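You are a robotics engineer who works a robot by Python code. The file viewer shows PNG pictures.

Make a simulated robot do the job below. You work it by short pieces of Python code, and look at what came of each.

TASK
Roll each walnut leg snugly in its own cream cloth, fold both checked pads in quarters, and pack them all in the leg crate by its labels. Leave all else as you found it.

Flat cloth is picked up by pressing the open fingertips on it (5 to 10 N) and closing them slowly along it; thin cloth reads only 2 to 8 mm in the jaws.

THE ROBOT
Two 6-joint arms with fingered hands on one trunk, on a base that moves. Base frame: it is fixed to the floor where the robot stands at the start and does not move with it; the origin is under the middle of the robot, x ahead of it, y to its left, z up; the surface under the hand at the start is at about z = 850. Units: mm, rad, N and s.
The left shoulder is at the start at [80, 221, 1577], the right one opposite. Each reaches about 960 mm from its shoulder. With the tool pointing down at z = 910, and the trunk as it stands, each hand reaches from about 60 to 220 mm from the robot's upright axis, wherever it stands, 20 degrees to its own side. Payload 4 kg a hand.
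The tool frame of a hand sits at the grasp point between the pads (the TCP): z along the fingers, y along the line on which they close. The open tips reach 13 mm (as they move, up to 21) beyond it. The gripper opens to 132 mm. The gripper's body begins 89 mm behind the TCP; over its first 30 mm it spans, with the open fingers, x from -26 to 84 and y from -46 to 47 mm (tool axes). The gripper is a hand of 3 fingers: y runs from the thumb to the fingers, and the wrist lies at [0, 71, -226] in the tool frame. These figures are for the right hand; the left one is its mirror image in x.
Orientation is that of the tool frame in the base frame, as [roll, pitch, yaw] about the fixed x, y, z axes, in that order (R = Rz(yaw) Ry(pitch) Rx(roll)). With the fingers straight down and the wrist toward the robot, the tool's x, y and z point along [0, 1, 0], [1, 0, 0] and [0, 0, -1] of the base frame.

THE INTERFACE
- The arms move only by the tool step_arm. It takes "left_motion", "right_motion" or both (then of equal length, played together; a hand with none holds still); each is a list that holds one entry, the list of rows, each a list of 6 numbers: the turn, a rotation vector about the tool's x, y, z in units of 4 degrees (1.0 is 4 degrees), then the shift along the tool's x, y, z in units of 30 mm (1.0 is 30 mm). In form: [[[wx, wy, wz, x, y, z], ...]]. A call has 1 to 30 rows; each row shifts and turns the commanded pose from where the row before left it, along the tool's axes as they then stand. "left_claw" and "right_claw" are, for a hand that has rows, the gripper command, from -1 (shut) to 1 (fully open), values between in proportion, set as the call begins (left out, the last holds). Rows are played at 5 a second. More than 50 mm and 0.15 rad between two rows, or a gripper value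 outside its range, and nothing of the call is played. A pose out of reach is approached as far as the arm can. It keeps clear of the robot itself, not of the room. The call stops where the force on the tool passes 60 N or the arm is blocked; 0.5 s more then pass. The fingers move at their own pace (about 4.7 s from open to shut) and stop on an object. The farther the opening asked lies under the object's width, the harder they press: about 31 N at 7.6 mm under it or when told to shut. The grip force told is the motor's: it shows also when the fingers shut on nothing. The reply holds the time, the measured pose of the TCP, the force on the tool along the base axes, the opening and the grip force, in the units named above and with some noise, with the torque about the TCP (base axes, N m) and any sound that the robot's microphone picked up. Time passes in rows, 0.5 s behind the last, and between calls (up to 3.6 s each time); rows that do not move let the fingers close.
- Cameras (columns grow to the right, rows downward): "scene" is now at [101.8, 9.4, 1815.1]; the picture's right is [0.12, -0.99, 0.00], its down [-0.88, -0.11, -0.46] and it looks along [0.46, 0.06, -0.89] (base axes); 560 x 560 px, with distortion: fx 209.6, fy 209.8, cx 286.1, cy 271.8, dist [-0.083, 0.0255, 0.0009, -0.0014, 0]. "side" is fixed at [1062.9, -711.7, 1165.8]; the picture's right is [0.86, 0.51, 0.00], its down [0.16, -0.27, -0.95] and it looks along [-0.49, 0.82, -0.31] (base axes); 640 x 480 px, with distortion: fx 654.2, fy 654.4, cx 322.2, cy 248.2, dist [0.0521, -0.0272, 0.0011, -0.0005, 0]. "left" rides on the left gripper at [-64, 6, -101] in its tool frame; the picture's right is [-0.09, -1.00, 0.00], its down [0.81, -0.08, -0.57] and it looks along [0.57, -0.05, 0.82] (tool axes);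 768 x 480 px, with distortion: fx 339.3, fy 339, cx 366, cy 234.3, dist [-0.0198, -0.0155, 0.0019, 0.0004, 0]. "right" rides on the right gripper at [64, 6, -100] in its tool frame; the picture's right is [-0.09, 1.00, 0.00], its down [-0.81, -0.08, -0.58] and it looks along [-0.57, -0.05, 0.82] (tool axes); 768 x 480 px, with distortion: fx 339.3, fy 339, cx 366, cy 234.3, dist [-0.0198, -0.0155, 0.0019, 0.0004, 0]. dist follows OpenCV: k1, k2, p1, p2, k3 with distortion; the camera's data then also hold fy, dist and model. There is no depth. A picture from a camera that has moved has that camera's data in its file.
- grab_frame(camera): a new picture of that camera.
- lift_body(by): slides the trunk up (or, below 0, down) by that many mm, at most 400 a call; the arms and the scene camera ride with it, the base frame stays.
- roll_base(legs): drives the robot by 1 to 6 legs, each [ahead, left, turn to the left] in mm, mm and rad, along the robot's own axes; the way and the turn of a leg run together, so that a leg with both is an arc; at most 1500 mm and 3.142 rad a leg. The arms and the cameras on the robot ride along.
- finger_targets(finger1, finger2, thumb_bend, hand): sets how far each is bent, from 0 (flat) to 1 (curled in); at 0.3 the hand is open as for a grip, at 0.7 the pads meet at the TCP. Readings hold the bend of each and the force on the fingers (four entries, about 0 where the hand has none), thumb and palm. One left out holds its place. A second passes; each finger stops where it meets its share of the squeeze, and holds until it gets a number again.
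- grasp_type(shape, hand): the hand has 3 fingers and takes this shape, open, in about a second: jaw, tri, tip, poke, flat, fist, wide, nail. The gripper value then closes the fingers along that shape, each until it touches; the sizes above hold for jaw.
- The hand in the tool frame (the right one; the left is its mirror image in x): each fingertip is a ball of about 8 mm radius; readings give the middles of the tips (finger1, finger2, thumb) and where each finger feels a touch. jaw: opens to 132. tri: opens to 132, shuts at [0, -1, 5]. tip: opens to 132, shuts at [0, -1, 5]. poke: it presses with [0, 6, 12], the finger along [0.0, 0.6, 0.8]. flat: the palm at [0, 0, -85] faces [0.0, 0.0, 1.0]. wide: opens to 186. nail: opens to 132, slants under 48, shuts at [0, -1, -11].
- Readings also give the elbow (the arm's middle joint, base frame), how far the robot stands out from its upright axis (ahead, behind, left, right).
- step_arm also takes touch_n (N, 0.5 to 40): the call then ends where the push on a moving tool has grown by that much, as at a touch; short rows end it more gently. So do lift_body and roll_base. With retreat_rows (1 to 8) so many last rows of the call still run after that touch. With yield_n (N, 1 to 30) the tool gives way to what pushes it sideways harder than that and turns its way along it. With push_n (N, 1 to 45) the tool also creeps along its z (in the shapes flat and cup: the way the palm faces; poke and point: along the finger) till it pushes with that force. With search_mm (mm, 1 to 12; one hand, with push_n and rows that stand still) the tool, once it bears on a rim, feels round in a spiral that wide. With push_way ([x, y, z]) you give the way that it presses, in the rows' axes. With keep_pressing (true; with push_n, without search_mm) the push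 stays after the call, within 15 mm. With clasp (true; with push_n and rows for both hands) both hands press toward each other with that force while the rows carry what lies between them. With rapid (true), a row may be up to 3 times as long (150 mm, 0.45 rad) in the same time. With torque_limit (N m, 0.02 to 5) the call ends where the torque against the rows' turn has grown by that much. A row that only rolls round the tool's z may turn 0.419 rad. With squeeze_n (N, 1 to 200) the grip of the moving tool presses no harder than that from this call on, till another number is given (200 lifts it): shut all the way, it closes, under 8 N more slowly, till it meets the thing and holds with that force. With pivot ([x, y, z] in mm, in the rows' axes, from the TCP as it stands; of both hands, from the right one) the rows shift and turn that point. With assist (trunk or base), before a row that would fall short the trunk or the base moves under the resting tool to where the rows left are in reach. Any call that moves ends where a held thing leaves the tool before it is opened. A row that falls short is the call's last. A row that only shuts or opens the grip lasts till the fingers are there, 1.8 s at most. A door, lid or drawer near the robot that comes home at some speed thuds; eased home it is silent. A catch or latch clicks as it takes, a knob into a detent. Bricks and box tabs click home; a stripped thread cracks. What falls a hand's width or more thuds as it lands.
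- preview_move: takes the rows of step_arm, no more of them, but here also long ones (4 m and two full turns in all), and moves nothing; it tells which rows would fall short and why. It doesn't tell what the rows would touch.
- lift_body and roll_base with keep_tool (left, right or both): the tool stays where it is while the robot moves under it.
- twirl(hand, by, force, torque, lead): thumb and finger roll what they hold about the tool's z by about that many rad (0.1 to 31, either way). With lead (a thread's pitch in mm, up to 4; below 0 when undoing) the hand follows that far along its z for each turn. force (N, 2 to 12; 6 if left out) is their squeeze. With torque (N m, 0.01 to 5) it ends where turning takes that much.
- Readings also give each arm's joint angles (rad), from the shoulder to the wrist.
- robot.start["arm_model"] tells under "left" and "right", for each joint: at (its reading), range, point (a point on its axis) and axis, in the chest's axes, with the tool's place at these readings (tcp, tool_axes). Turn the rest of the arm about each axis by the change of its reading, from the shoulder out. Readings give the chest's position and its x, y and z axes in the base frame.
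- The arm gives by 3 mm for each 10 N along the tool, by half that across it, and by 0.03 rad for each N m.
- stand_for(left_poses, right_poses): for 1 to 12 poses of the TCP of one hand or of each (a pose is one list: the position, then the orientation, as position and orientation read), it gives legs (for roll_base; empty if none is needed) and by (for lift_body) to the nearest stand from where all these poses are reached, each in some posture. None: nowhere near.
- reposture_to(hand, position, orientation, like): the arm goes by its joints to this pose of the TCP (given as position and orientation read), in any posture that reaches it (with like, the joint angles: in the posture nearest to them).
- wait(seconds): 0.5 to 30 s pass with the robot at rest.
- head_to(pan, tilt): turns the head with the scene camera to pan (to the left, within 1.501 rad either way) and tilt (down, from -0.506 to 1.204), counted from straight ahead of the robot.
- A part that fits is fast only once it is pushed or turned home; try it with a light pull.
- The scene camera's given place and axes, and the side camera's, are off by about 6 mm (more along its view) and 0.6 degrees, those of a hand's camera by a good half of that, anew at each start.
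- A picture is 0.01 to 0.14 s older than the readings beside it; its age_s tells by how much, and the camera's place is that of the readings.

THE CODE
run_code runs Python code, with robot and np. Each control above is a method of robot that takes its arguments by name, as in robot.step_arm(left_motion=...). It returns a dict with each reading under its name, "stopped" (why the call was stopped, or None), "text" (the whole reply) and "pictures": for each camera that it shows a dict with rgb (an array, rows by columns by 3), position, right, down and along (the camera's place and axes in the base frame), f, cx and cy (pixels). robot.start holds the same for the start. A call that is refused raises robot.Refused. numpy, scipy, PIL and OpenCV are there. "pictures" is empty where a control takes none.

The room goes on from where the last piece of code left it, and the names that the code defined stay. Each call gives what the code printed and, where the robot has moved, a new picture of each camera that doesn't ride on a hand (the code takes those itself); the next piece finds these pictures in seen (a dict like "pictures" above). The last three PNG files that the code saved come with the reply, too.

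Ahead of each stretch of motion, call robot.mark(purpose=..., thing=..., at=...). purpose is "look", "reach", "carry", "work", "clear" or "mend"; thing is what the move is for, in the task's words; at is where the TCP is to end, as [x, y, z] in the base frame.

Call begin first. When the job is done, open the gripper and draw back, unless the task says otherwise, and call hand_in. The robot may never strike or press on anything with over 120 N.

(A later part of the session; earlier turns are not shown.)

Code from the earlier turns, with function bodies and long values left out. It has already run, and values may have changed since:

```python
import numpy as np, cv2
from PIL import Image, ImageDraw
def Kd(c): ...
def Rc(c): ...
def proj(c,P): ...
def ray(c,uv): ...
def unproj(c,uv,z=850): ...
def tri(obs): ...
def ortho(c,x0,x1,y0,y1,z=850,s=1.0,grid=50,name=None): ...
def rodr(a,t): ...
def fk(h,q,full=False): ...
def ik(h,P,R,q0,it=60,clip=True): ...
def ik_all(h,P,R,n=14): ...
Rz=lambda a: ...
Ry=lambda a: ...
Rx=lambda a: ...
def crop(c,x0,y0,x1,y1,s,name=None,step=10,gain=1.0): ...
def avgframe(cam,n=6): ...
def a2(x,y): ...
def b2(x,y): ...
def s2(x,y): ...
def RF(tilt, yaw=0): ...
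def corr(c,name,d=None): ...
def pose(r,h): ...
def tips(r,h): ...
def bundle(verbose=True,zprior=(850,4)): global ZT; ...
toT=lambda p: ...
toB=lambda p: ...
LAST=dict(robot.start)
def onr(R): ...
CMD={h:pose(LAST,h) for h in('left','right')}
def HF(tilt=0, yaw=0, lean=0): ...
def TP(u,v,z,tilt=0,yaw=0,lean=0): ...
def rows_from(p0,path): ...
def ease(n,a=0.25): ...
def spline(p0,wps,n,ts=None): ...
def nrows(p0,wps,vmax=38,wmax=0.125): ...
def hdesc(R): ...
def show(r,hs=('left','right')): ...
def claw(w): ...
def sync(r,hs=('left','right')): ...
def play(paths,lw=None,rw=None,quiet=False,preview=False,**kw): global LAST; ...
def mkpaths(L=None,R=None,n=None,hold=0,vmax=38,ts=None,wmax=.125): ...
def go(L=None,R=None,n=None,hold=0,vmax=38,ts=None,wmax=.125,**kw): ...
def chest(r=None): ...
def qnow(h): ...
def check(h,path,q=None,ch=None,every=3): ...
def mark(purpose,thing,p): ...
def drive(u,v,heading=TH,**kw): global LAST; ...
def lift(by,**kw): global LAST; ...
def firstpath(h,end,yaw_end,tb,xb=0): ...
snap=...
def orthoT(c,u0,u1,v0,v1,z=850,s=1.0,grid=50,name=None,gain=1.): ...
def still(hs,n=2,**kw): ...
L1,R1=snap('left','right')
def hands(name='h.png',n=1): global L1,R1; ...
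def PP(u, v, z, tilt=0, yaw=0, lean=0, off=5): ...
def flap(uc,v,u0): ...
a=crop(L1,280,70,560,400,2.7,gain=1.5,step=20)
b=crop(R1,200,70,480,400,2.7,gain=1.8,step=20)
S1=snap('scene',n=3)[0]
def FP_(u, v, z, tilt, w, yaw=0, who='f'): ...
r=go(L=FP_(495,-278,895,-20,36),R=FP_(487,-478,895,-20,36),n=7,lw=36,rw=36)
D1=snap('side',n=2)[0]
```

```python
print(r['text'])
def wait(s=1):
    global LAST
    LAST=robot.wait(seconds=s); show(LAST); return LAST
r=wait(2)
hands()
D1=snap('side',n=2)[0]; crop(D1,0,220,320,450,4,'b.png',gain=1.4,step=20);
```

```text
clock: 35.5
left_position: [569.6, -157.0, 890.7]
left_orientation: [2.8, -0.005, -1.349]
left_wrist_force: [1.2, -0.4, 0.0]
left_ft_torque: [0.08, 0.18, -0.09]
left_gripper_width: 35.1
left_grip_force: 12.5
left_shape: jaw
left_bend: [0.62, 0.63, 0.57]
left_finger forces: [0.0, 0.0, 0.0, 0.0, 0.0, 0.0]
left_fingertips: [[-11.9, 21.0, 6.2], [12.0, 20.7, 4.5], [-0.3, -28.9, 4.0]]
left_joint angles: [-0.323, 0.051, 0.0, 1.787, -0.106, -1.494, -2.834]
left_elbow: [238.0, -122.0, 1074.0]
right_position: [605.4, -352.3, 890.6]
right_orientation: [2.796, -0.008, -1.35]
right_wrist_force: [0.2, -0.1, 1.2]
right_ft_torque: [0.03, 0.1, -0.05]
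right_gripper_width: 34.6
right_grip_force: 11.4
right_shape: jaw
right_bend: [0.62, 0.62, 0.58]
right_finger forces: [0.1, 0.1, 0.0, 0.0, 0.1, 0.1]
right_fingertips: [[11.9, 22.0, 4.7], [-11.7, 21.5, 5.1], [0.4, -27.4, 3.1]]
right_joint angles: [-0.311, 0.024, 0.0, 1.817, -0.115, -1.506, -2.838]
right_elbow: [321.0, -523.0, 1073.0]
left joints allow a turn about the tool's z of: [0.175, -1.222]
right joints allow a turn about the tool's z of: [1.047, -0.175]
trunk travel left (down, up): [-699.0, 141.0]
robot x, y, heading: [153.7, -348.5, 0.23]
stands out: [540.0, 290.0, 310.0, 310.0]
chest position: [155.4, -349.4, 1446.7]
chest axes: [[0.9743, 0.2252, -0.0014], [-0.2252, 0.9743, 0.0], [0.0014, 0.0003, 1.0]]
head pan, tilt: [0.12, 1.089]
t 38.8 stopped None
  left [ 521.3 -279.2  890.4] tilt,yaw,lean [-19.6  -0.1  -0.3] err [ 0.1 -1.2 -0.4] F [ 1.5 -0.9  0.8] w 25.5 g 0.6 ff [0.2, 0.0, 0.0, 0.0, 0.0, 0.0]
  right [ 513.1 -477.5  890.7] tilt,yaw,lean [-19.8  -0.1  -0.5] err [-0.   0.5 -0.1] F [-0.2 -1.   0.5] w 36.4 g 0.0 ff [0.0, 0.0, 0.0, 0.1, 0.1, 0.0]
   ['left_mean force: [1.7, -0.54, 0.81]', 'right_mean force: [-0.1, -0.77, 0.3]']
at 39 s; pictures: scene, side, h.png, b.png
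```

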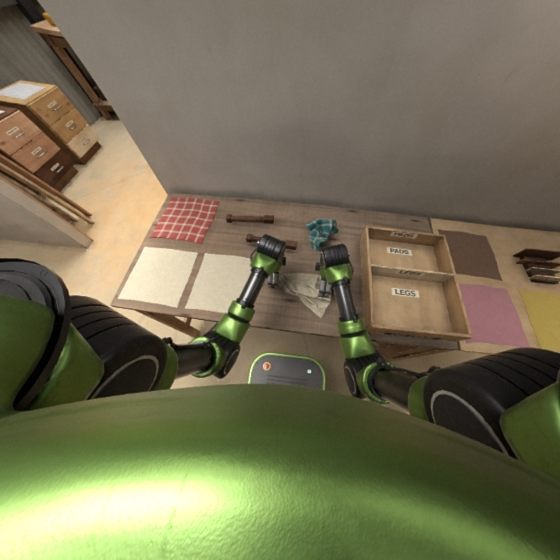

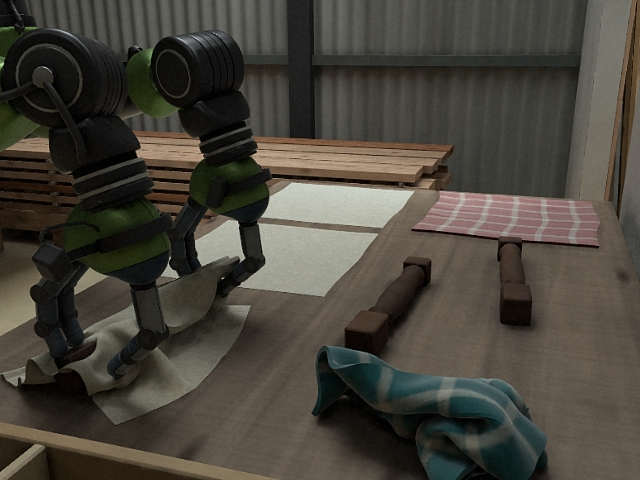

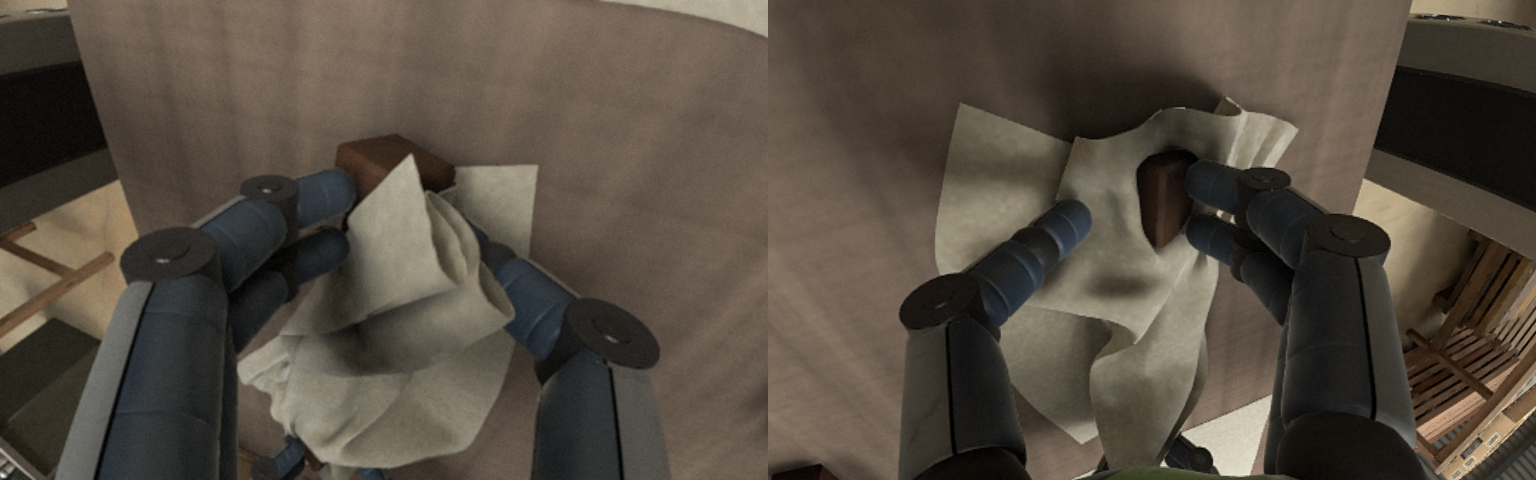

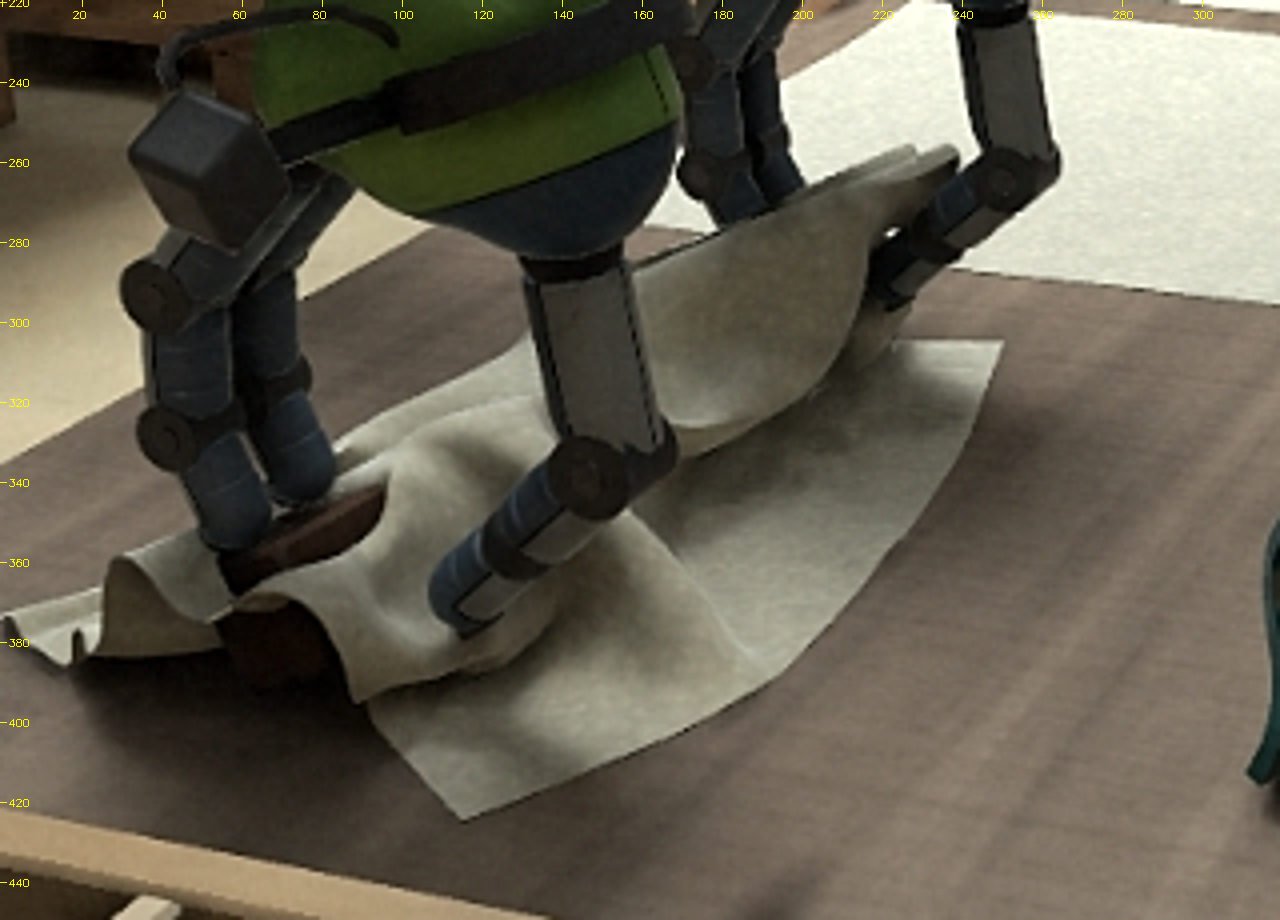

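```python
print(LAST['text'])
hands(n=3)
crop(L1,180,100,600,480,3,'a.png',gain=1.6,step=20);crop(R1,140,70,560,480,3,'b.png',gain=1.6,step=20)
S1=snap('scene',n=3)[0]; crop(S1,240,240,360,330,10,'c.png');
```

```text
clock: 38.8
left_position: [570.1, -157.0, 890.4]
left_orientation: [2.8, -0.005, -1.349]
left_wrist_force: [1.7, -0.5, 0.8]
left_mean force: [1.7, -0.54, 0.81]
left_ft_torque: [0.13, 0.17, -0.1]
left_gripper_width: 25.5
left_grip_force: 0.6
left_shape: jaw
left_bend: [0.66, 0.66, 0.59]
left_finger forces: [0.2, 0.0, 0.0, 0.0, 0.0, 0.0]
left_fingertips: [[-11.5, 15.3, 6.0], [12.5, 15.2, 4.8], [-0.2, -25.5, 3.9]]
left_joint angles: [-0.323, 0.051, 0.0, 1.787, -0.106, -1.494, -2.833]
left_elbow: [238.0, -122.0, 1074.0]
right_position: [606.0, -352.2, 890.7]
right_orientation: [2.796, -0.008, -1.35]
right_wrist_force: [0.0, -1.0, 0.5]
right_mean force: [-0.1, -0.77, 0.3]
right_ft_torque: [0.16, -0.02, -0.06]
right_gripper_width: 36.4
right_grip_force: 0.0
right_shape: jaw
right_bend: [0.59, 0.59, 0.59]
right_finger forces: [0.0, 0.0, 0.0, 0.1, 0.1, 0.0]
right_fingertips: [[11.6, 25.9, 5.6], [-11.9, 26.1, 5.5], [0.8, -27.2, 4.1]]
right_joint angles: [-0.311, 0.024, 0.0, 1.817, -0.115, -1.506, -2.838]
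right_elbow: [322.0, -523.0, 1073.0]
trunk travel left (down, up): [-699.0, 141.0]
robot x, y, heading: [153.8, -348.5, 0.23]
stands out: [540.0, 290.0, 310.0, 310.0]
chest position: [156.2, -349.2, 1446.8]
chest axes: [[0.9743, 0.2252, -0.0019], [-0.2252, 0.9743, 0.0], [0.0019, 0.0004, 1.0]]
head pan, tilt: [0.12, 1.089]
at 39 s; pictures: a.png, b.png, c.png
```

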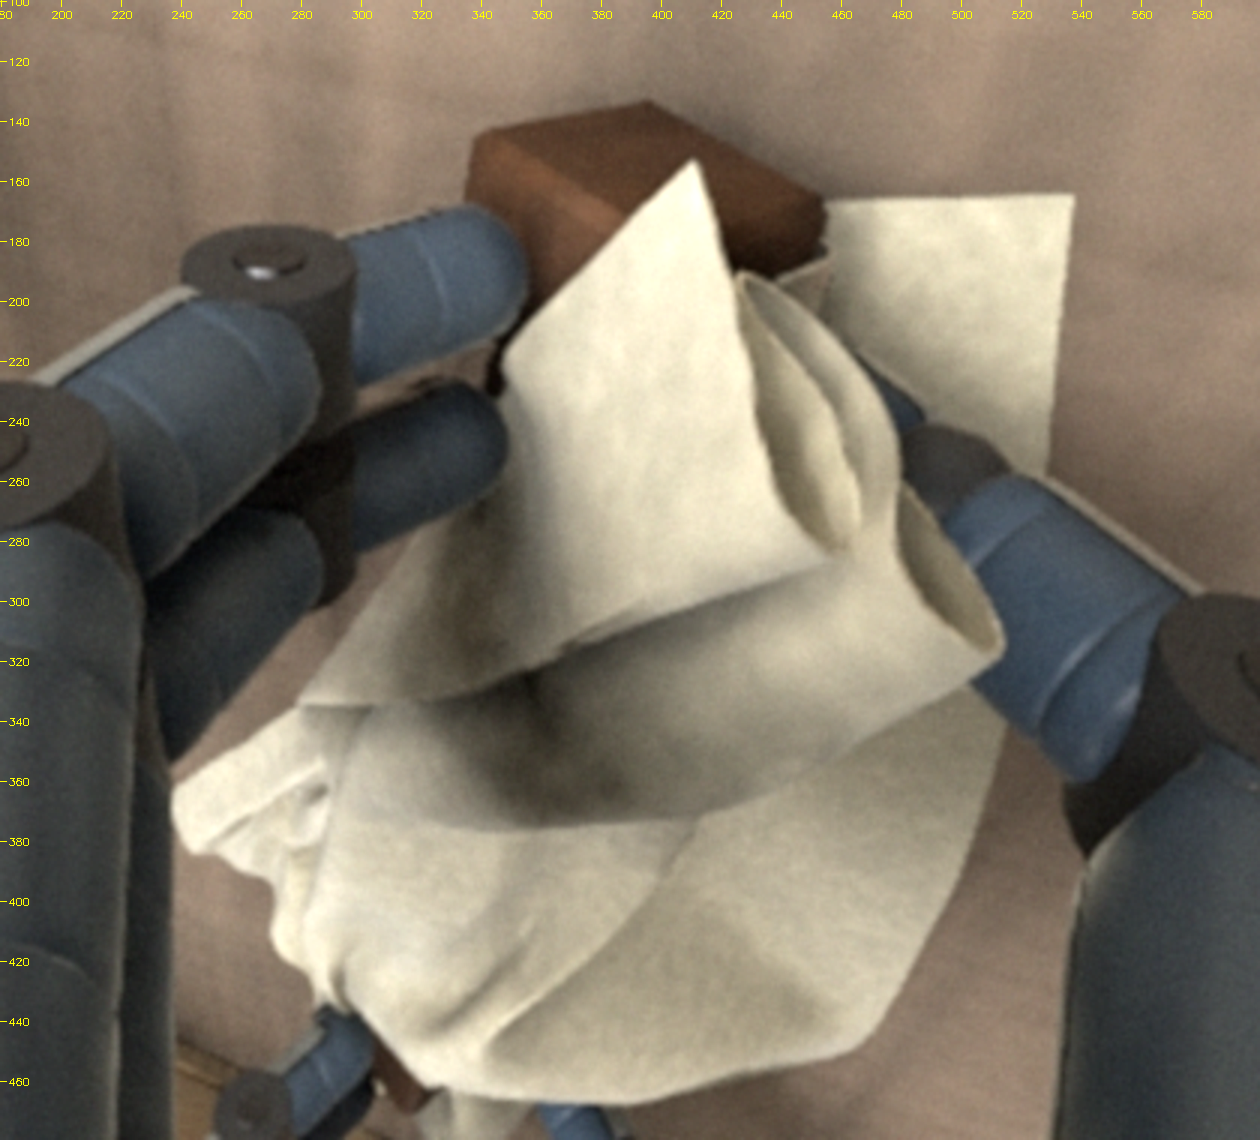

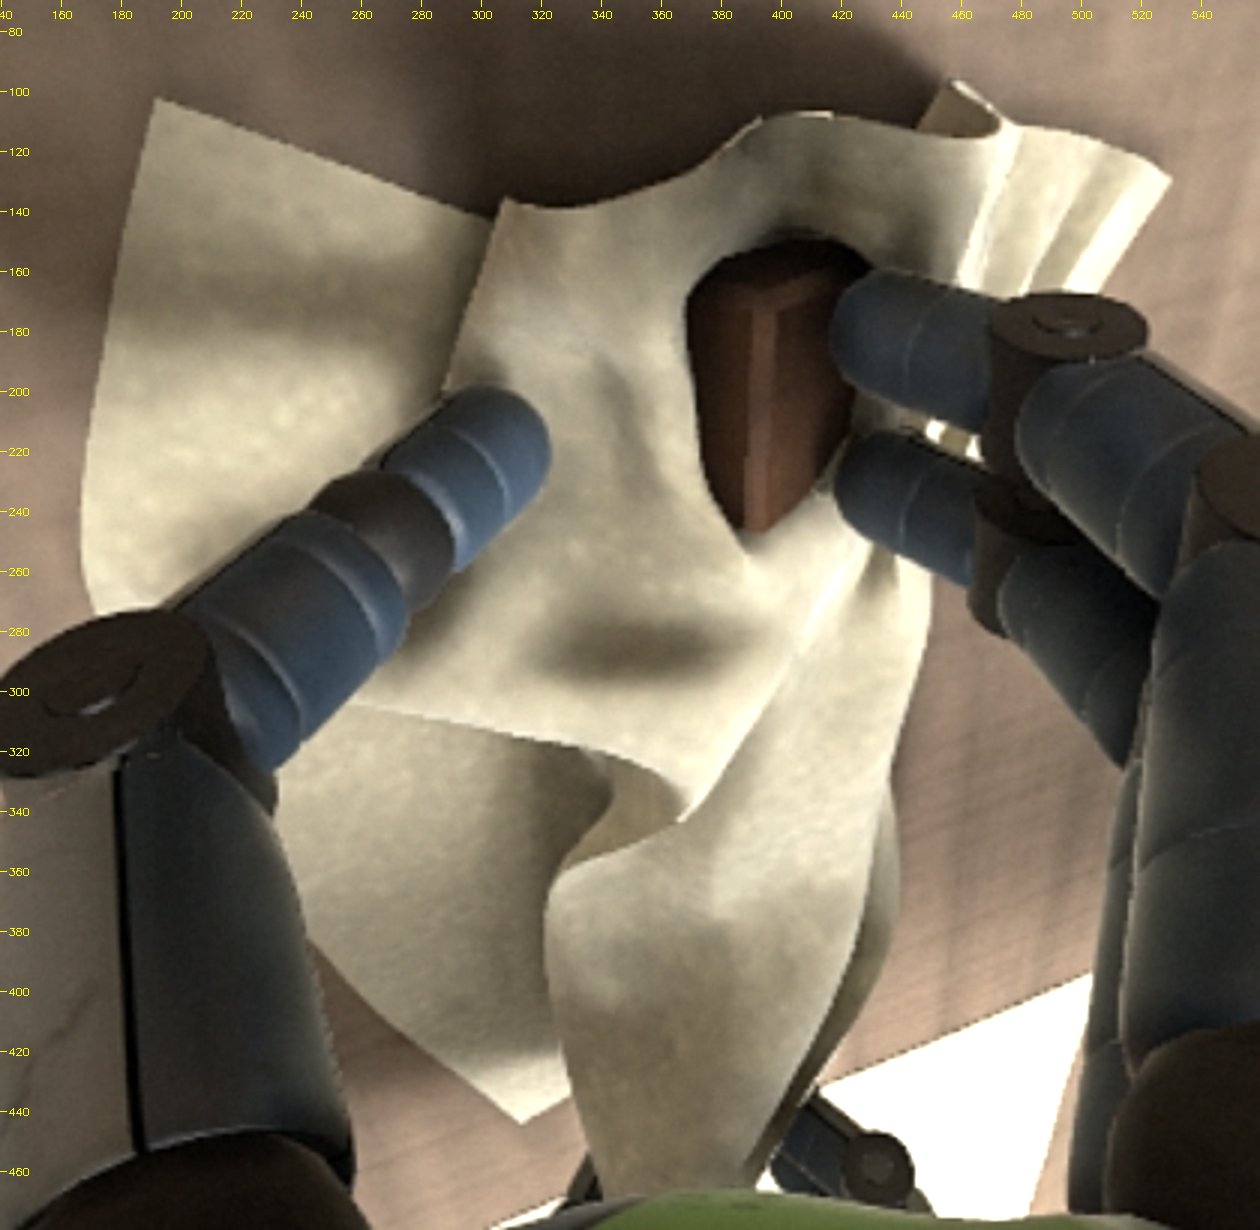

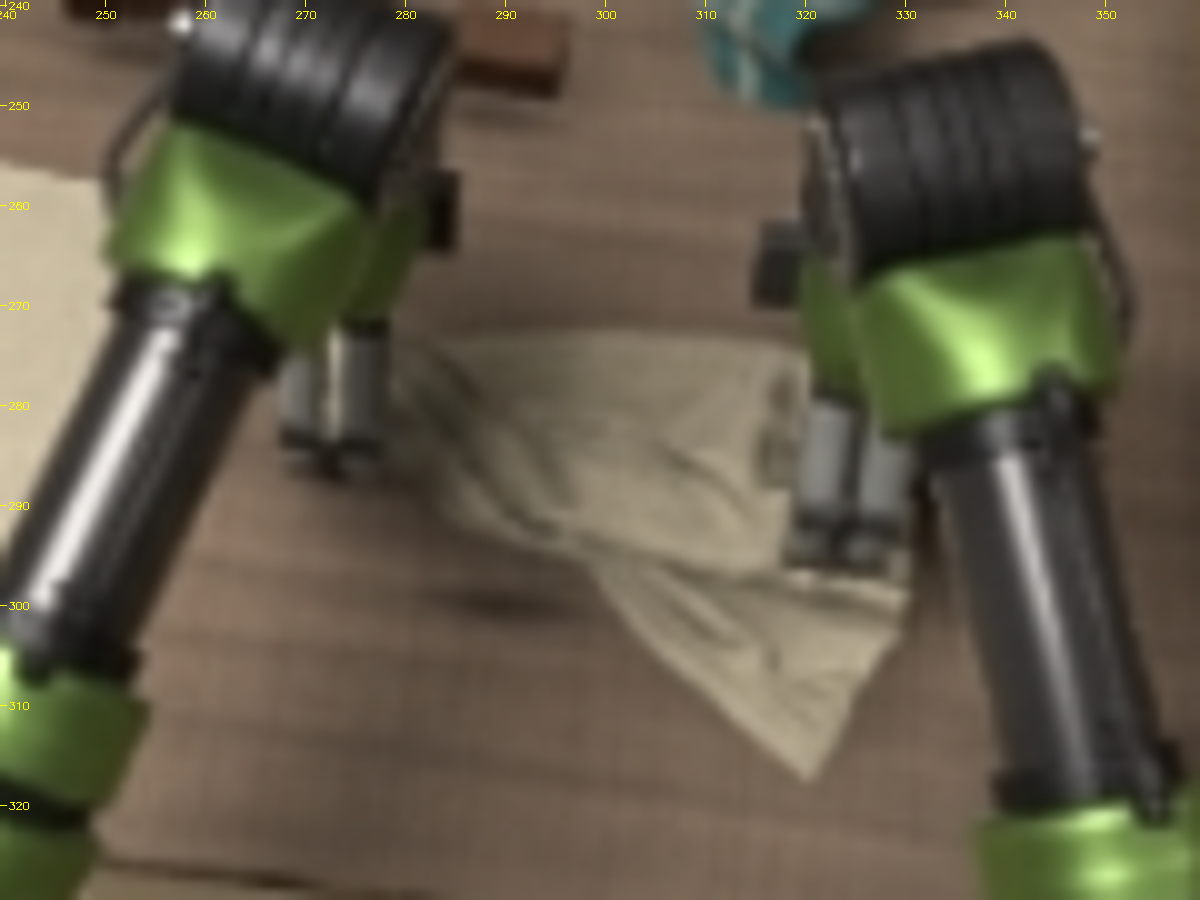

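```python
mark('mend','cream cloth',TP(520,-275,935,-10))
r=go(L=TP(520,-275,935,-10),R=TP(512,-480,935,-10),n=10,lw=55,rw=55,hold=2)
print(r['left_fingertips'],r['right_fingertips'])
hands(n=2)
D1=snap('side',n=2)[0]; crop(D1,0,220,320,450,4,'b.png',gain=1.4,step=20);
```

```text
t 41.3 stopped None
  left [ 519.9 -275.7  933.9] tilt,yaw,lean [-9.7  0.  -0.1] err [-0.1 -0.7 -1.1] F [-0.2 -0.3  0. ] w 55.1 g 0.1 ff [0.0, 0.0, 0.1, 0.1, 0.1, 0.1]
  right [ 511.9 -478.7  935. ] tilt,yaw,lean [-9.7 -0.2 -0. ] err [-0.1  1.3  0. ] F [ 0.5 -0.2 -0.2] w 54.3 g 0.1 ff [0.0, 0.0, 0.1, 0.0, 0.0, 0.1]
   ['left_mean force: [0.12, -0.51, -0.02]', 'right_mean force: [0.6, -0.25, -0.36]', "left joints allow a turn about the tool's z of: [0.175, -1.047]", "right joints allow a turn about the tool's z of: [1.047, -0.175]"]
[[-12.0, 36.6, 5.3], [11.9, 35.1, 5.6], [0.7, -36.1, 3.1]] [[13.1, 35.4, 5.2], [-12.1, 35.0, 4.6], [-0.1, -35.8, 3.8]]
at 41 s; pictures: scene, side, h.png, b.png
```

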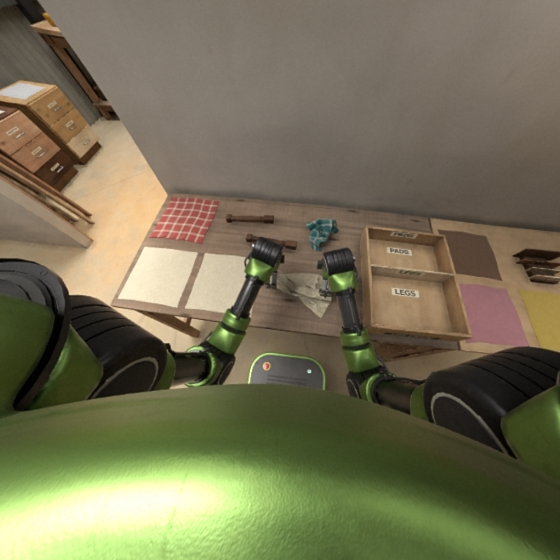

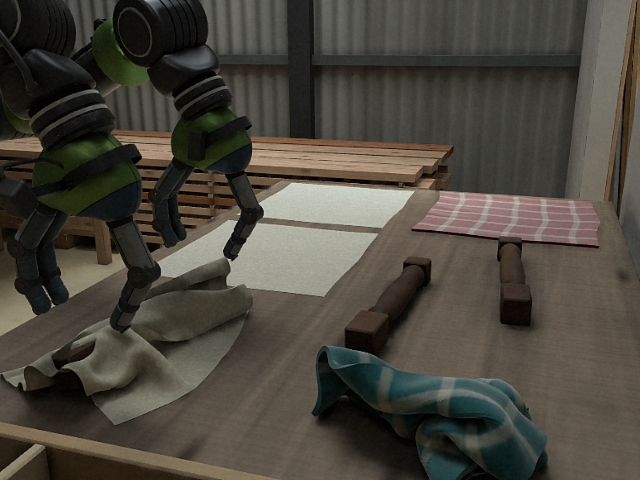

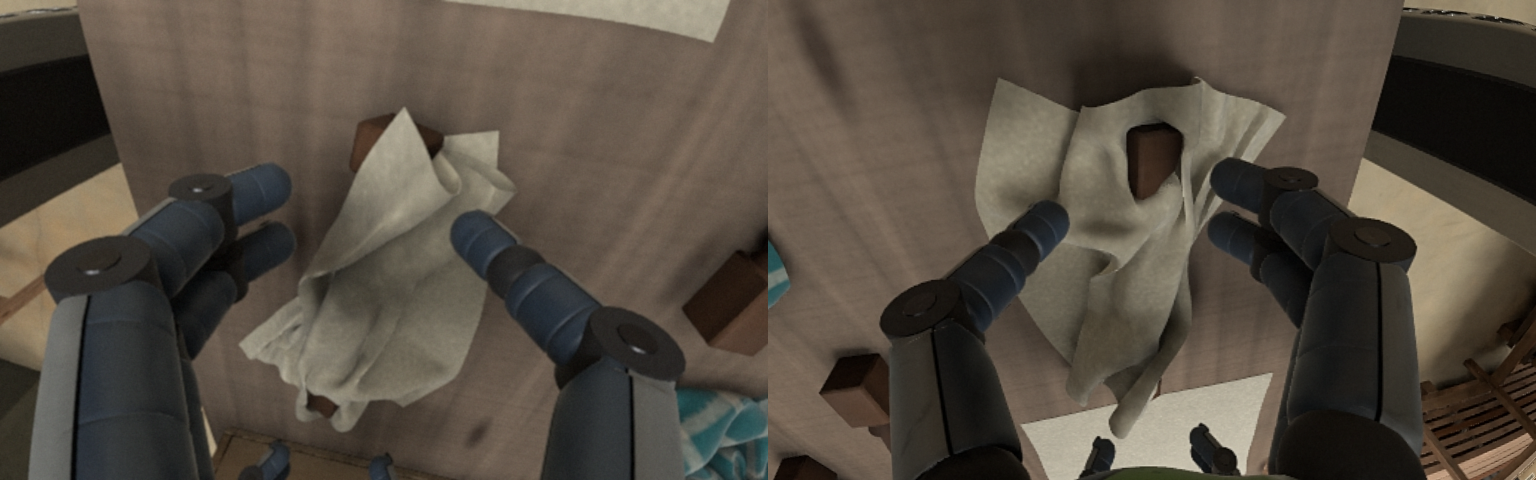

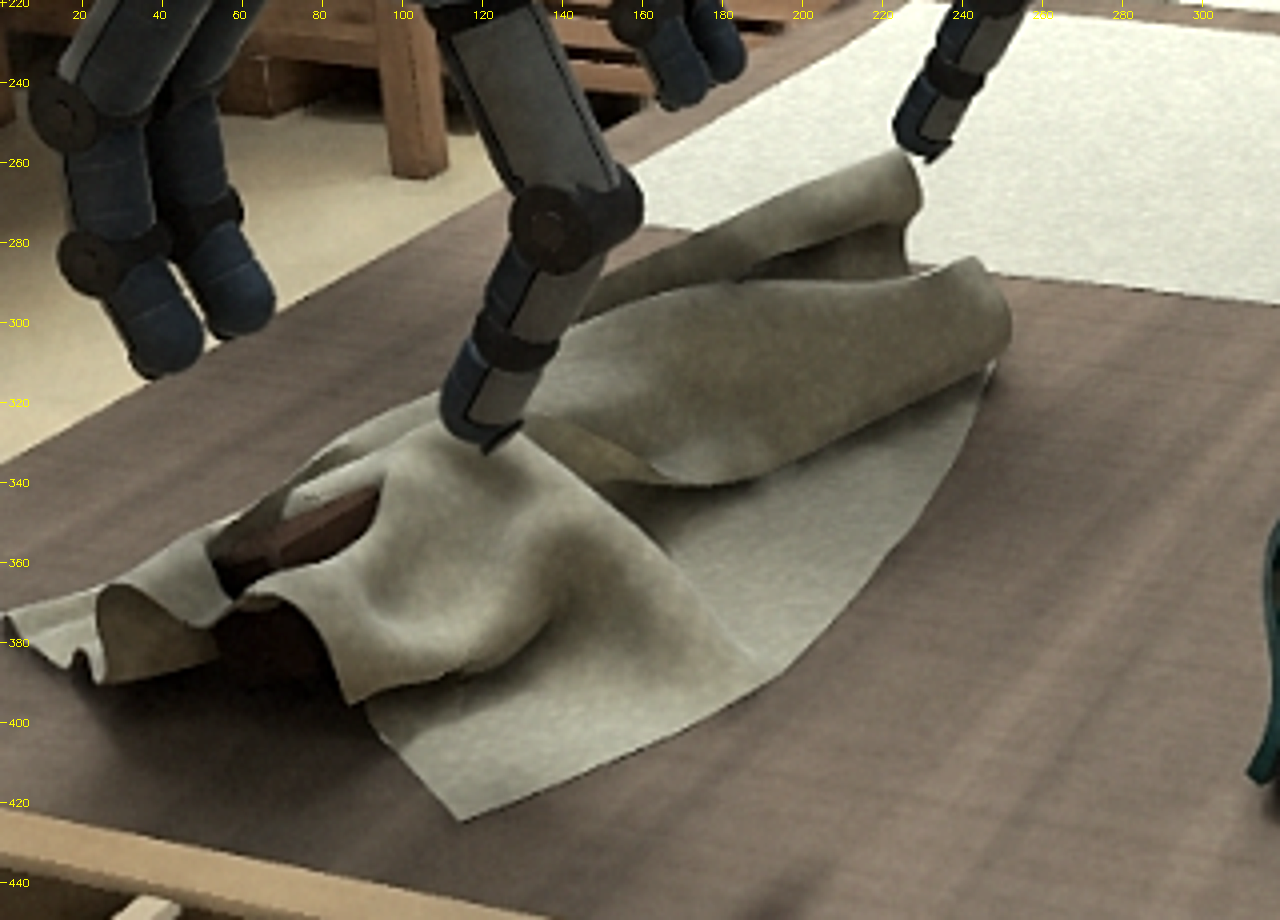

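```python
hands(n=4); D1=snap('side',n=6)[0]
a=crop(L1,330,90,480,200,5,gain=2,step=10);b=crop(R1,330,100,480,210,5,gain=2,step=10)
Image.fromarray(np.hstack([a,b])).save('a.png')
g=dict(D1); g['rgb']=(255*(D1['rgb']/255.)**.5).astype(np.uint8)
crop(g,0,320,140,430,9,'b.png',step=10);
S1=snap('scene',n=3)[0]; orthoT(S1,330,760,-600,-150,z=860,s=2.2,name='c.png');
```

```text
at 41 s; pictures: a.png, b.png, c.png
```

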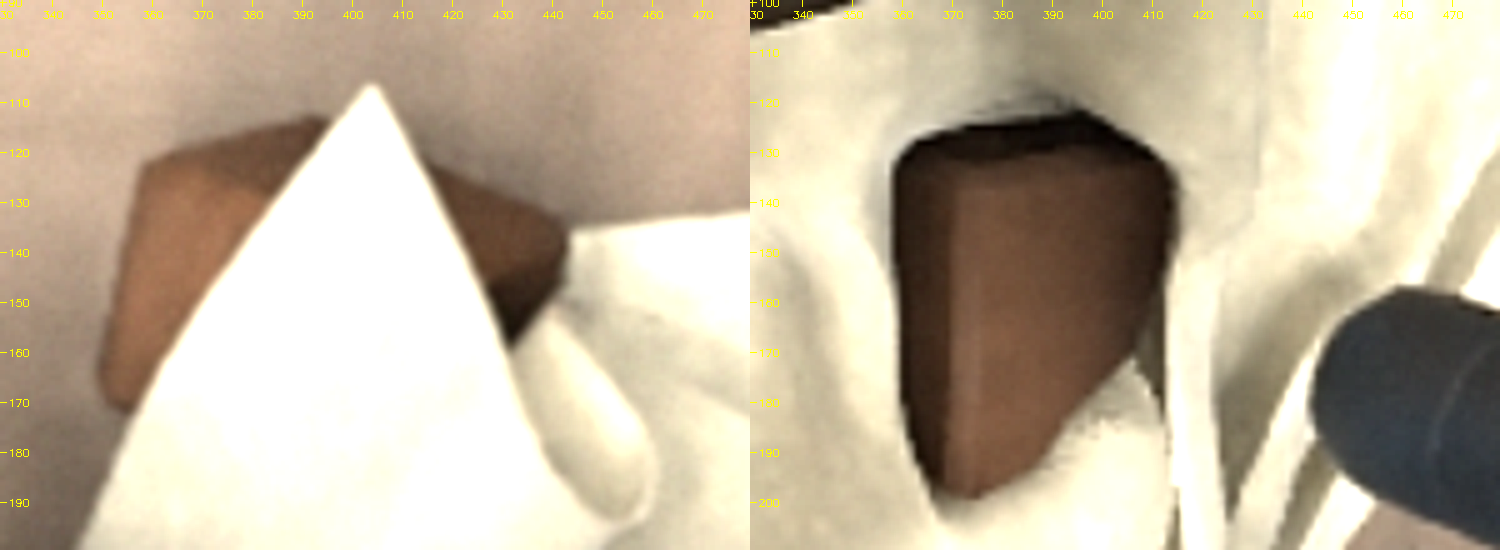

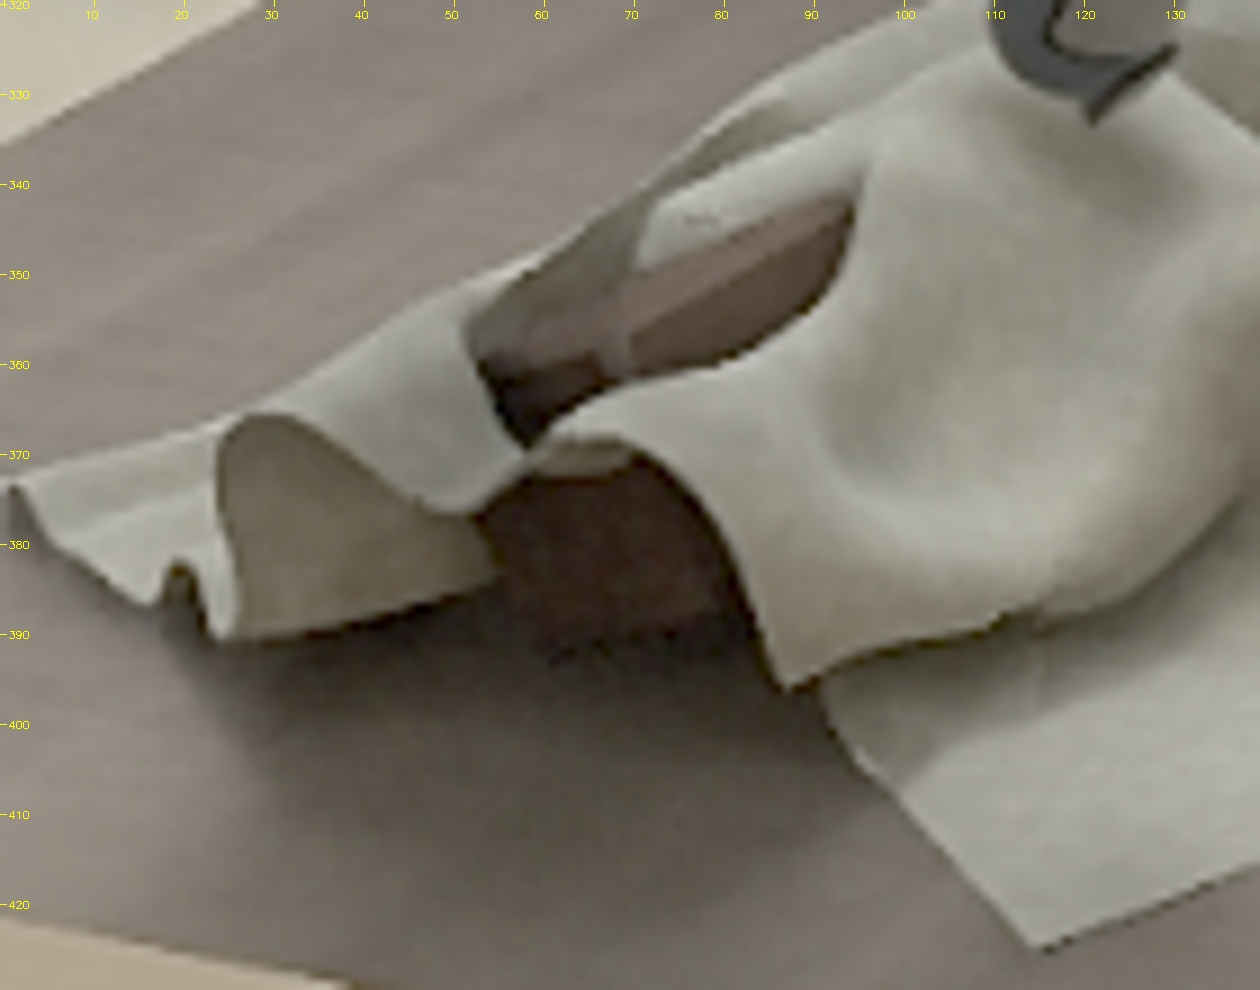

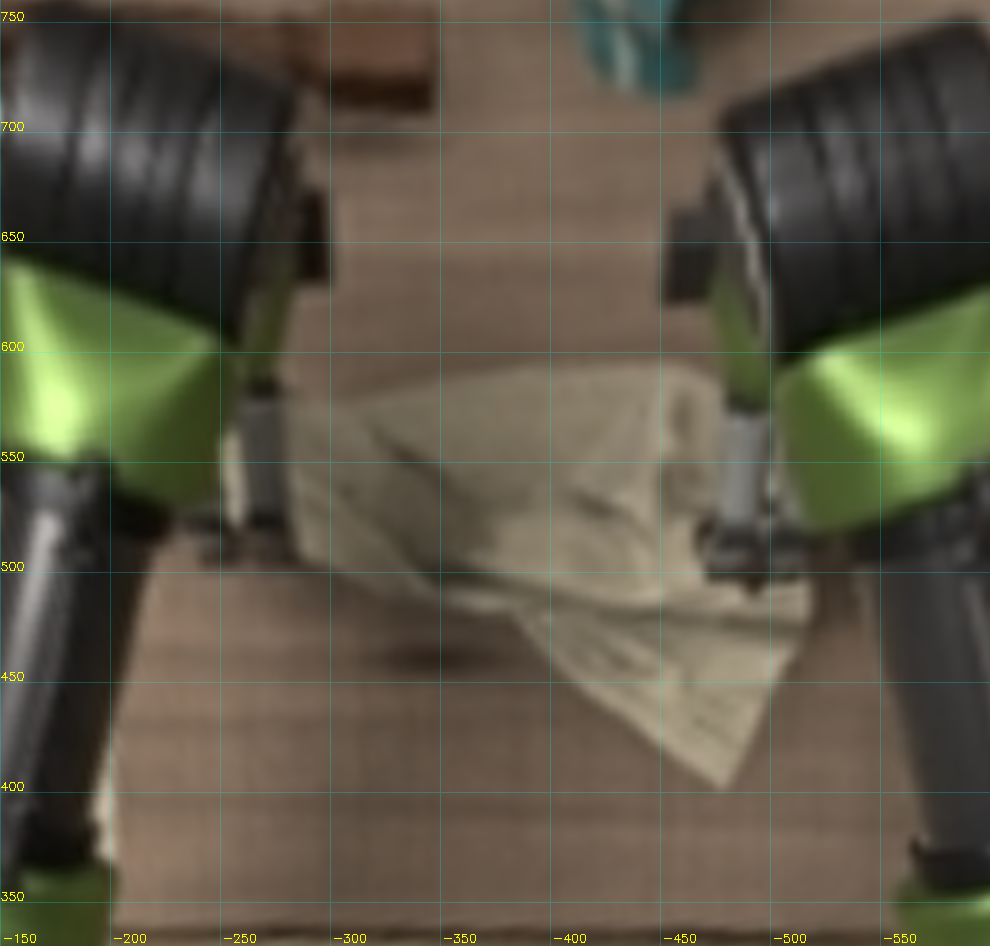

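```python
def T3(*o):
    p,e=tri(o); return toT(p).round(1),np.round(e,1)
print('big top corner',T3((R1,(371.5,133)),(D1,(68,357))))
print('big top edge inner',T3((R1,(371,198)),(D1,(94,341))))
print('bottom',toT(unproj(D1,[(60,392.5),(82,388)],850)))
print('far right',T3((R1,(999-768,78)),(D1,(115,425)),(L1,(404,406))), toT(unproj(R1,[(999-768,78)],851)))
print('near right',T3((R1,(1286-768,115)),(D1,(0,373)),(L1,(240,342))))
print('far left',toT(unproj(L1,[(499,131)],851)))
print('near left',T3((L1,(404,107)),(R1,(1153-768,400))), toT(unproj(L1,[(404,107)],890)))
print('small sq',toT(unproj(L1,[(392,113)],850)),toT(unproj(L1,[(443,137)],860)),toT(unproj(L1,[(358,122)],878)))
crop(R1,180,50,560,460,2.8,'a.png',gain=1.3,step=20);crop(L1,200,80,560,450,3,'b.png',gain=1.3,step=20);
```

```text
big top corner (array([ 502. , -496.5,  891.3]), array([0.2, 0.2]))
big top edge inner (array([ 505. , -463.7,  891.8]), array([0.2, 0.2]))
bottom [[ 483.36 -491.28  850.  ]
 [ 497.55 -478.9   850.  ]]
far right (array([ 564.6, -522.7,  851.2]), array([0.9, 1. , 1.4])) [[ 564.04 -522.    851.  ]]
near right (array([ 405.7, -479.8,  850.6]), array([1.1, 1.1, 1.3]))
far left [[ 571.23 -258.04  851.  ]]
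near left (array([ 516.2, -247.1,  878.2]), array([6.7, 6.7])) [[ 523.23 -244.    890.  ]]
small sq [[ 516.2  -257.36  850.  ]] [[ 543.65 -262.68  860.  ]] [[ 503.35 -256.21  878.  ]]
at 41 s; pictures: a.png, b.png
```

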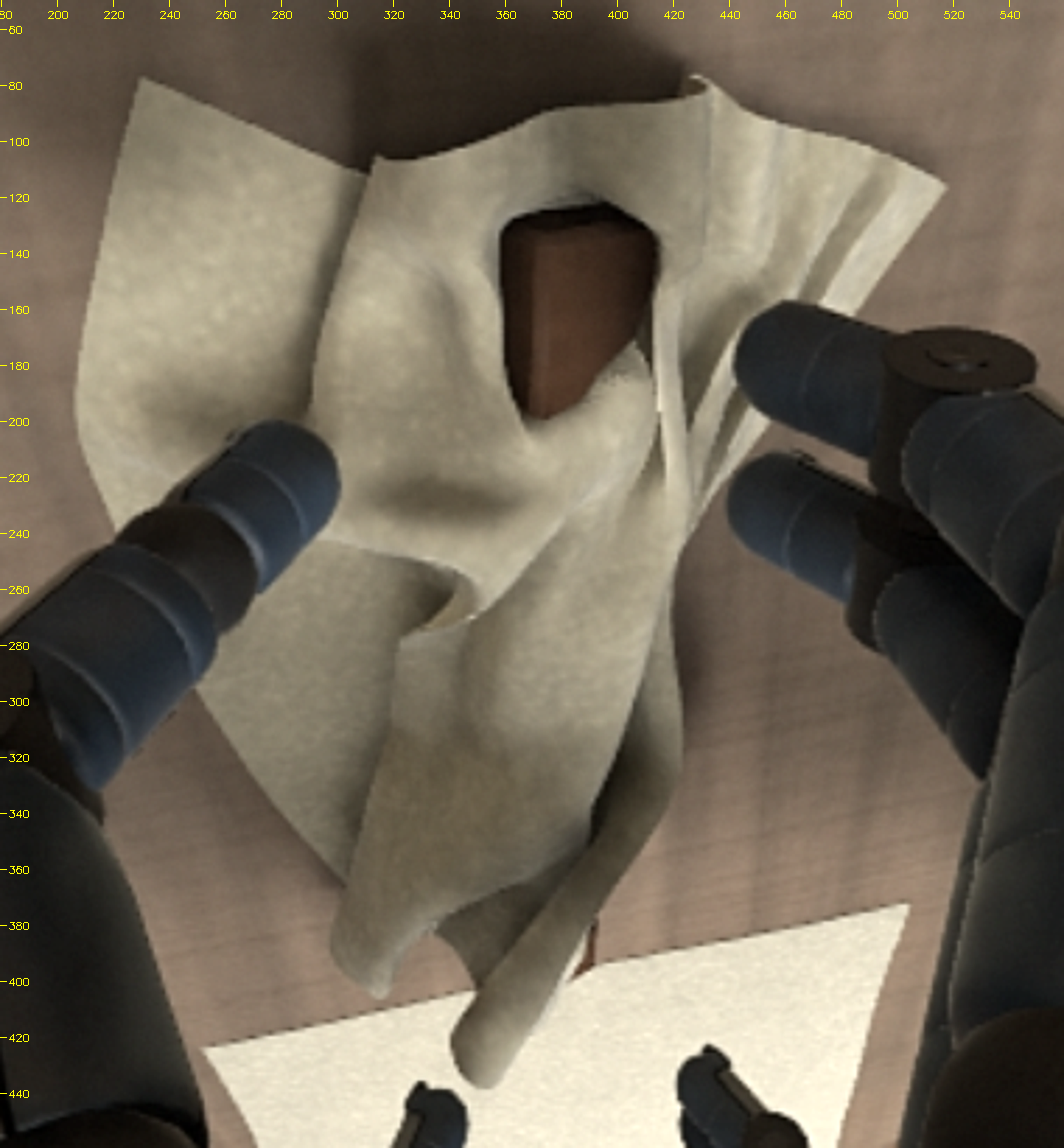

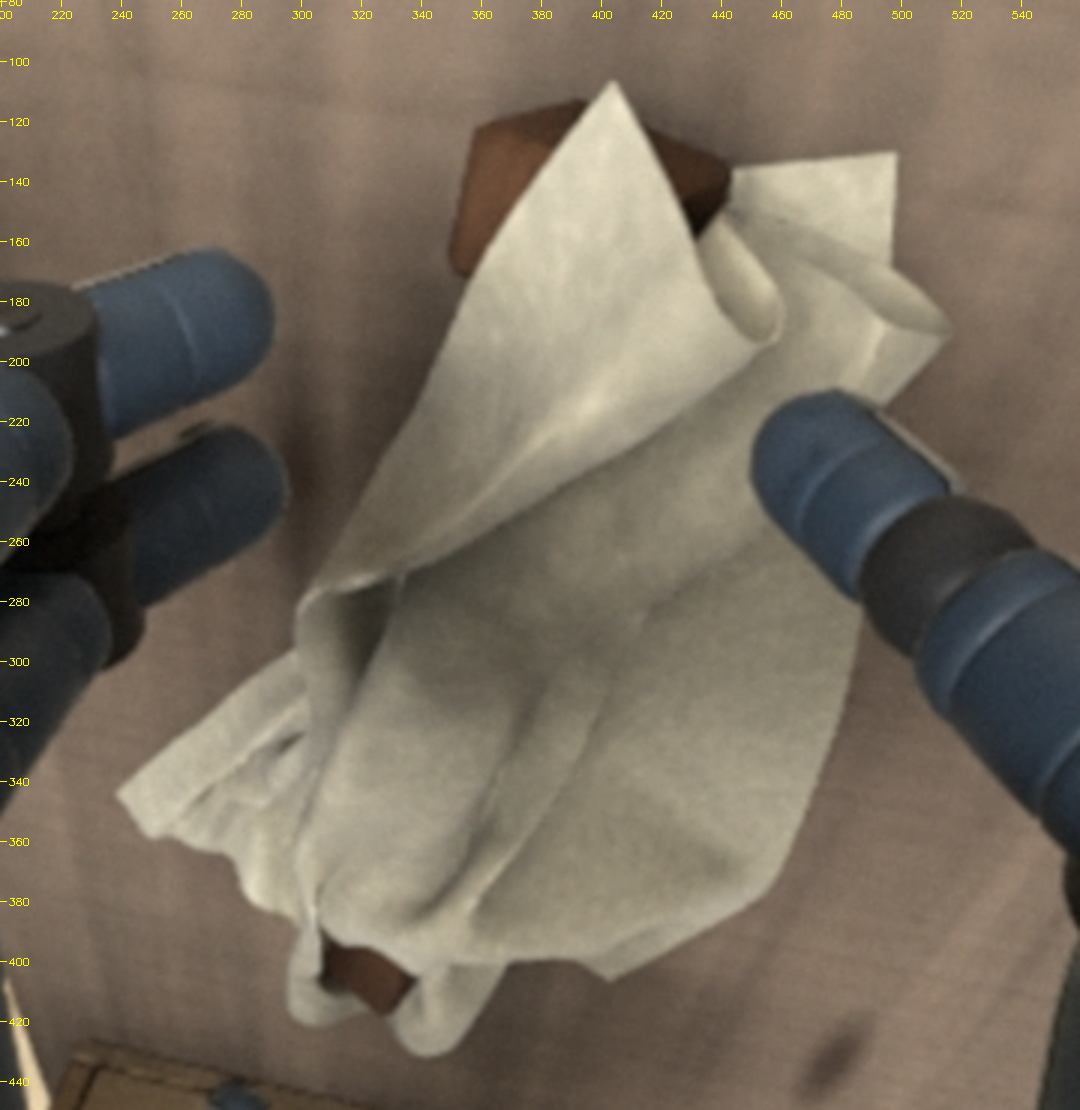

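```python
mark('mend','cream cloth',TP(430,-479,865))
r=go(R=[TP(470,-480,930,-5),TP(433,-479,900,0),TP(430,-479,876,0)],rw=30,vmax=22)
R1=snap('right',n=2)[0]
print(toT(tips(LAST,'right')))
crop(R1,150,30,600,400,2.6,'a.png',gain=1.3,step=20)
orthoT(R1,370,520,-550,-400,z=853,s=5,grid=20,name='b.png');
```

```text
t 43.2 stopped None
  right [ 430.2 -478.7  875.4] tilt,yaw,lean [ 0.4 -0.3 -0.1] err [ 0.2  0.3 -0.6] F [ 0.3 -0.2  0.8] w 30.7 g 0.1 ff [0.0, 0.1, 0.1, 0.0, 0.1, 0.1]
   ["right joints allow a turn about the tool's z of: [1.396, -0.175]"]
[[ 407.06 -490.38  870.37]
 [ 407.29 -465.78  869.82]
 [ 454.01 -478.72  872.16]]
at 43 s; pictures: scene, side, a.png, b.png
```

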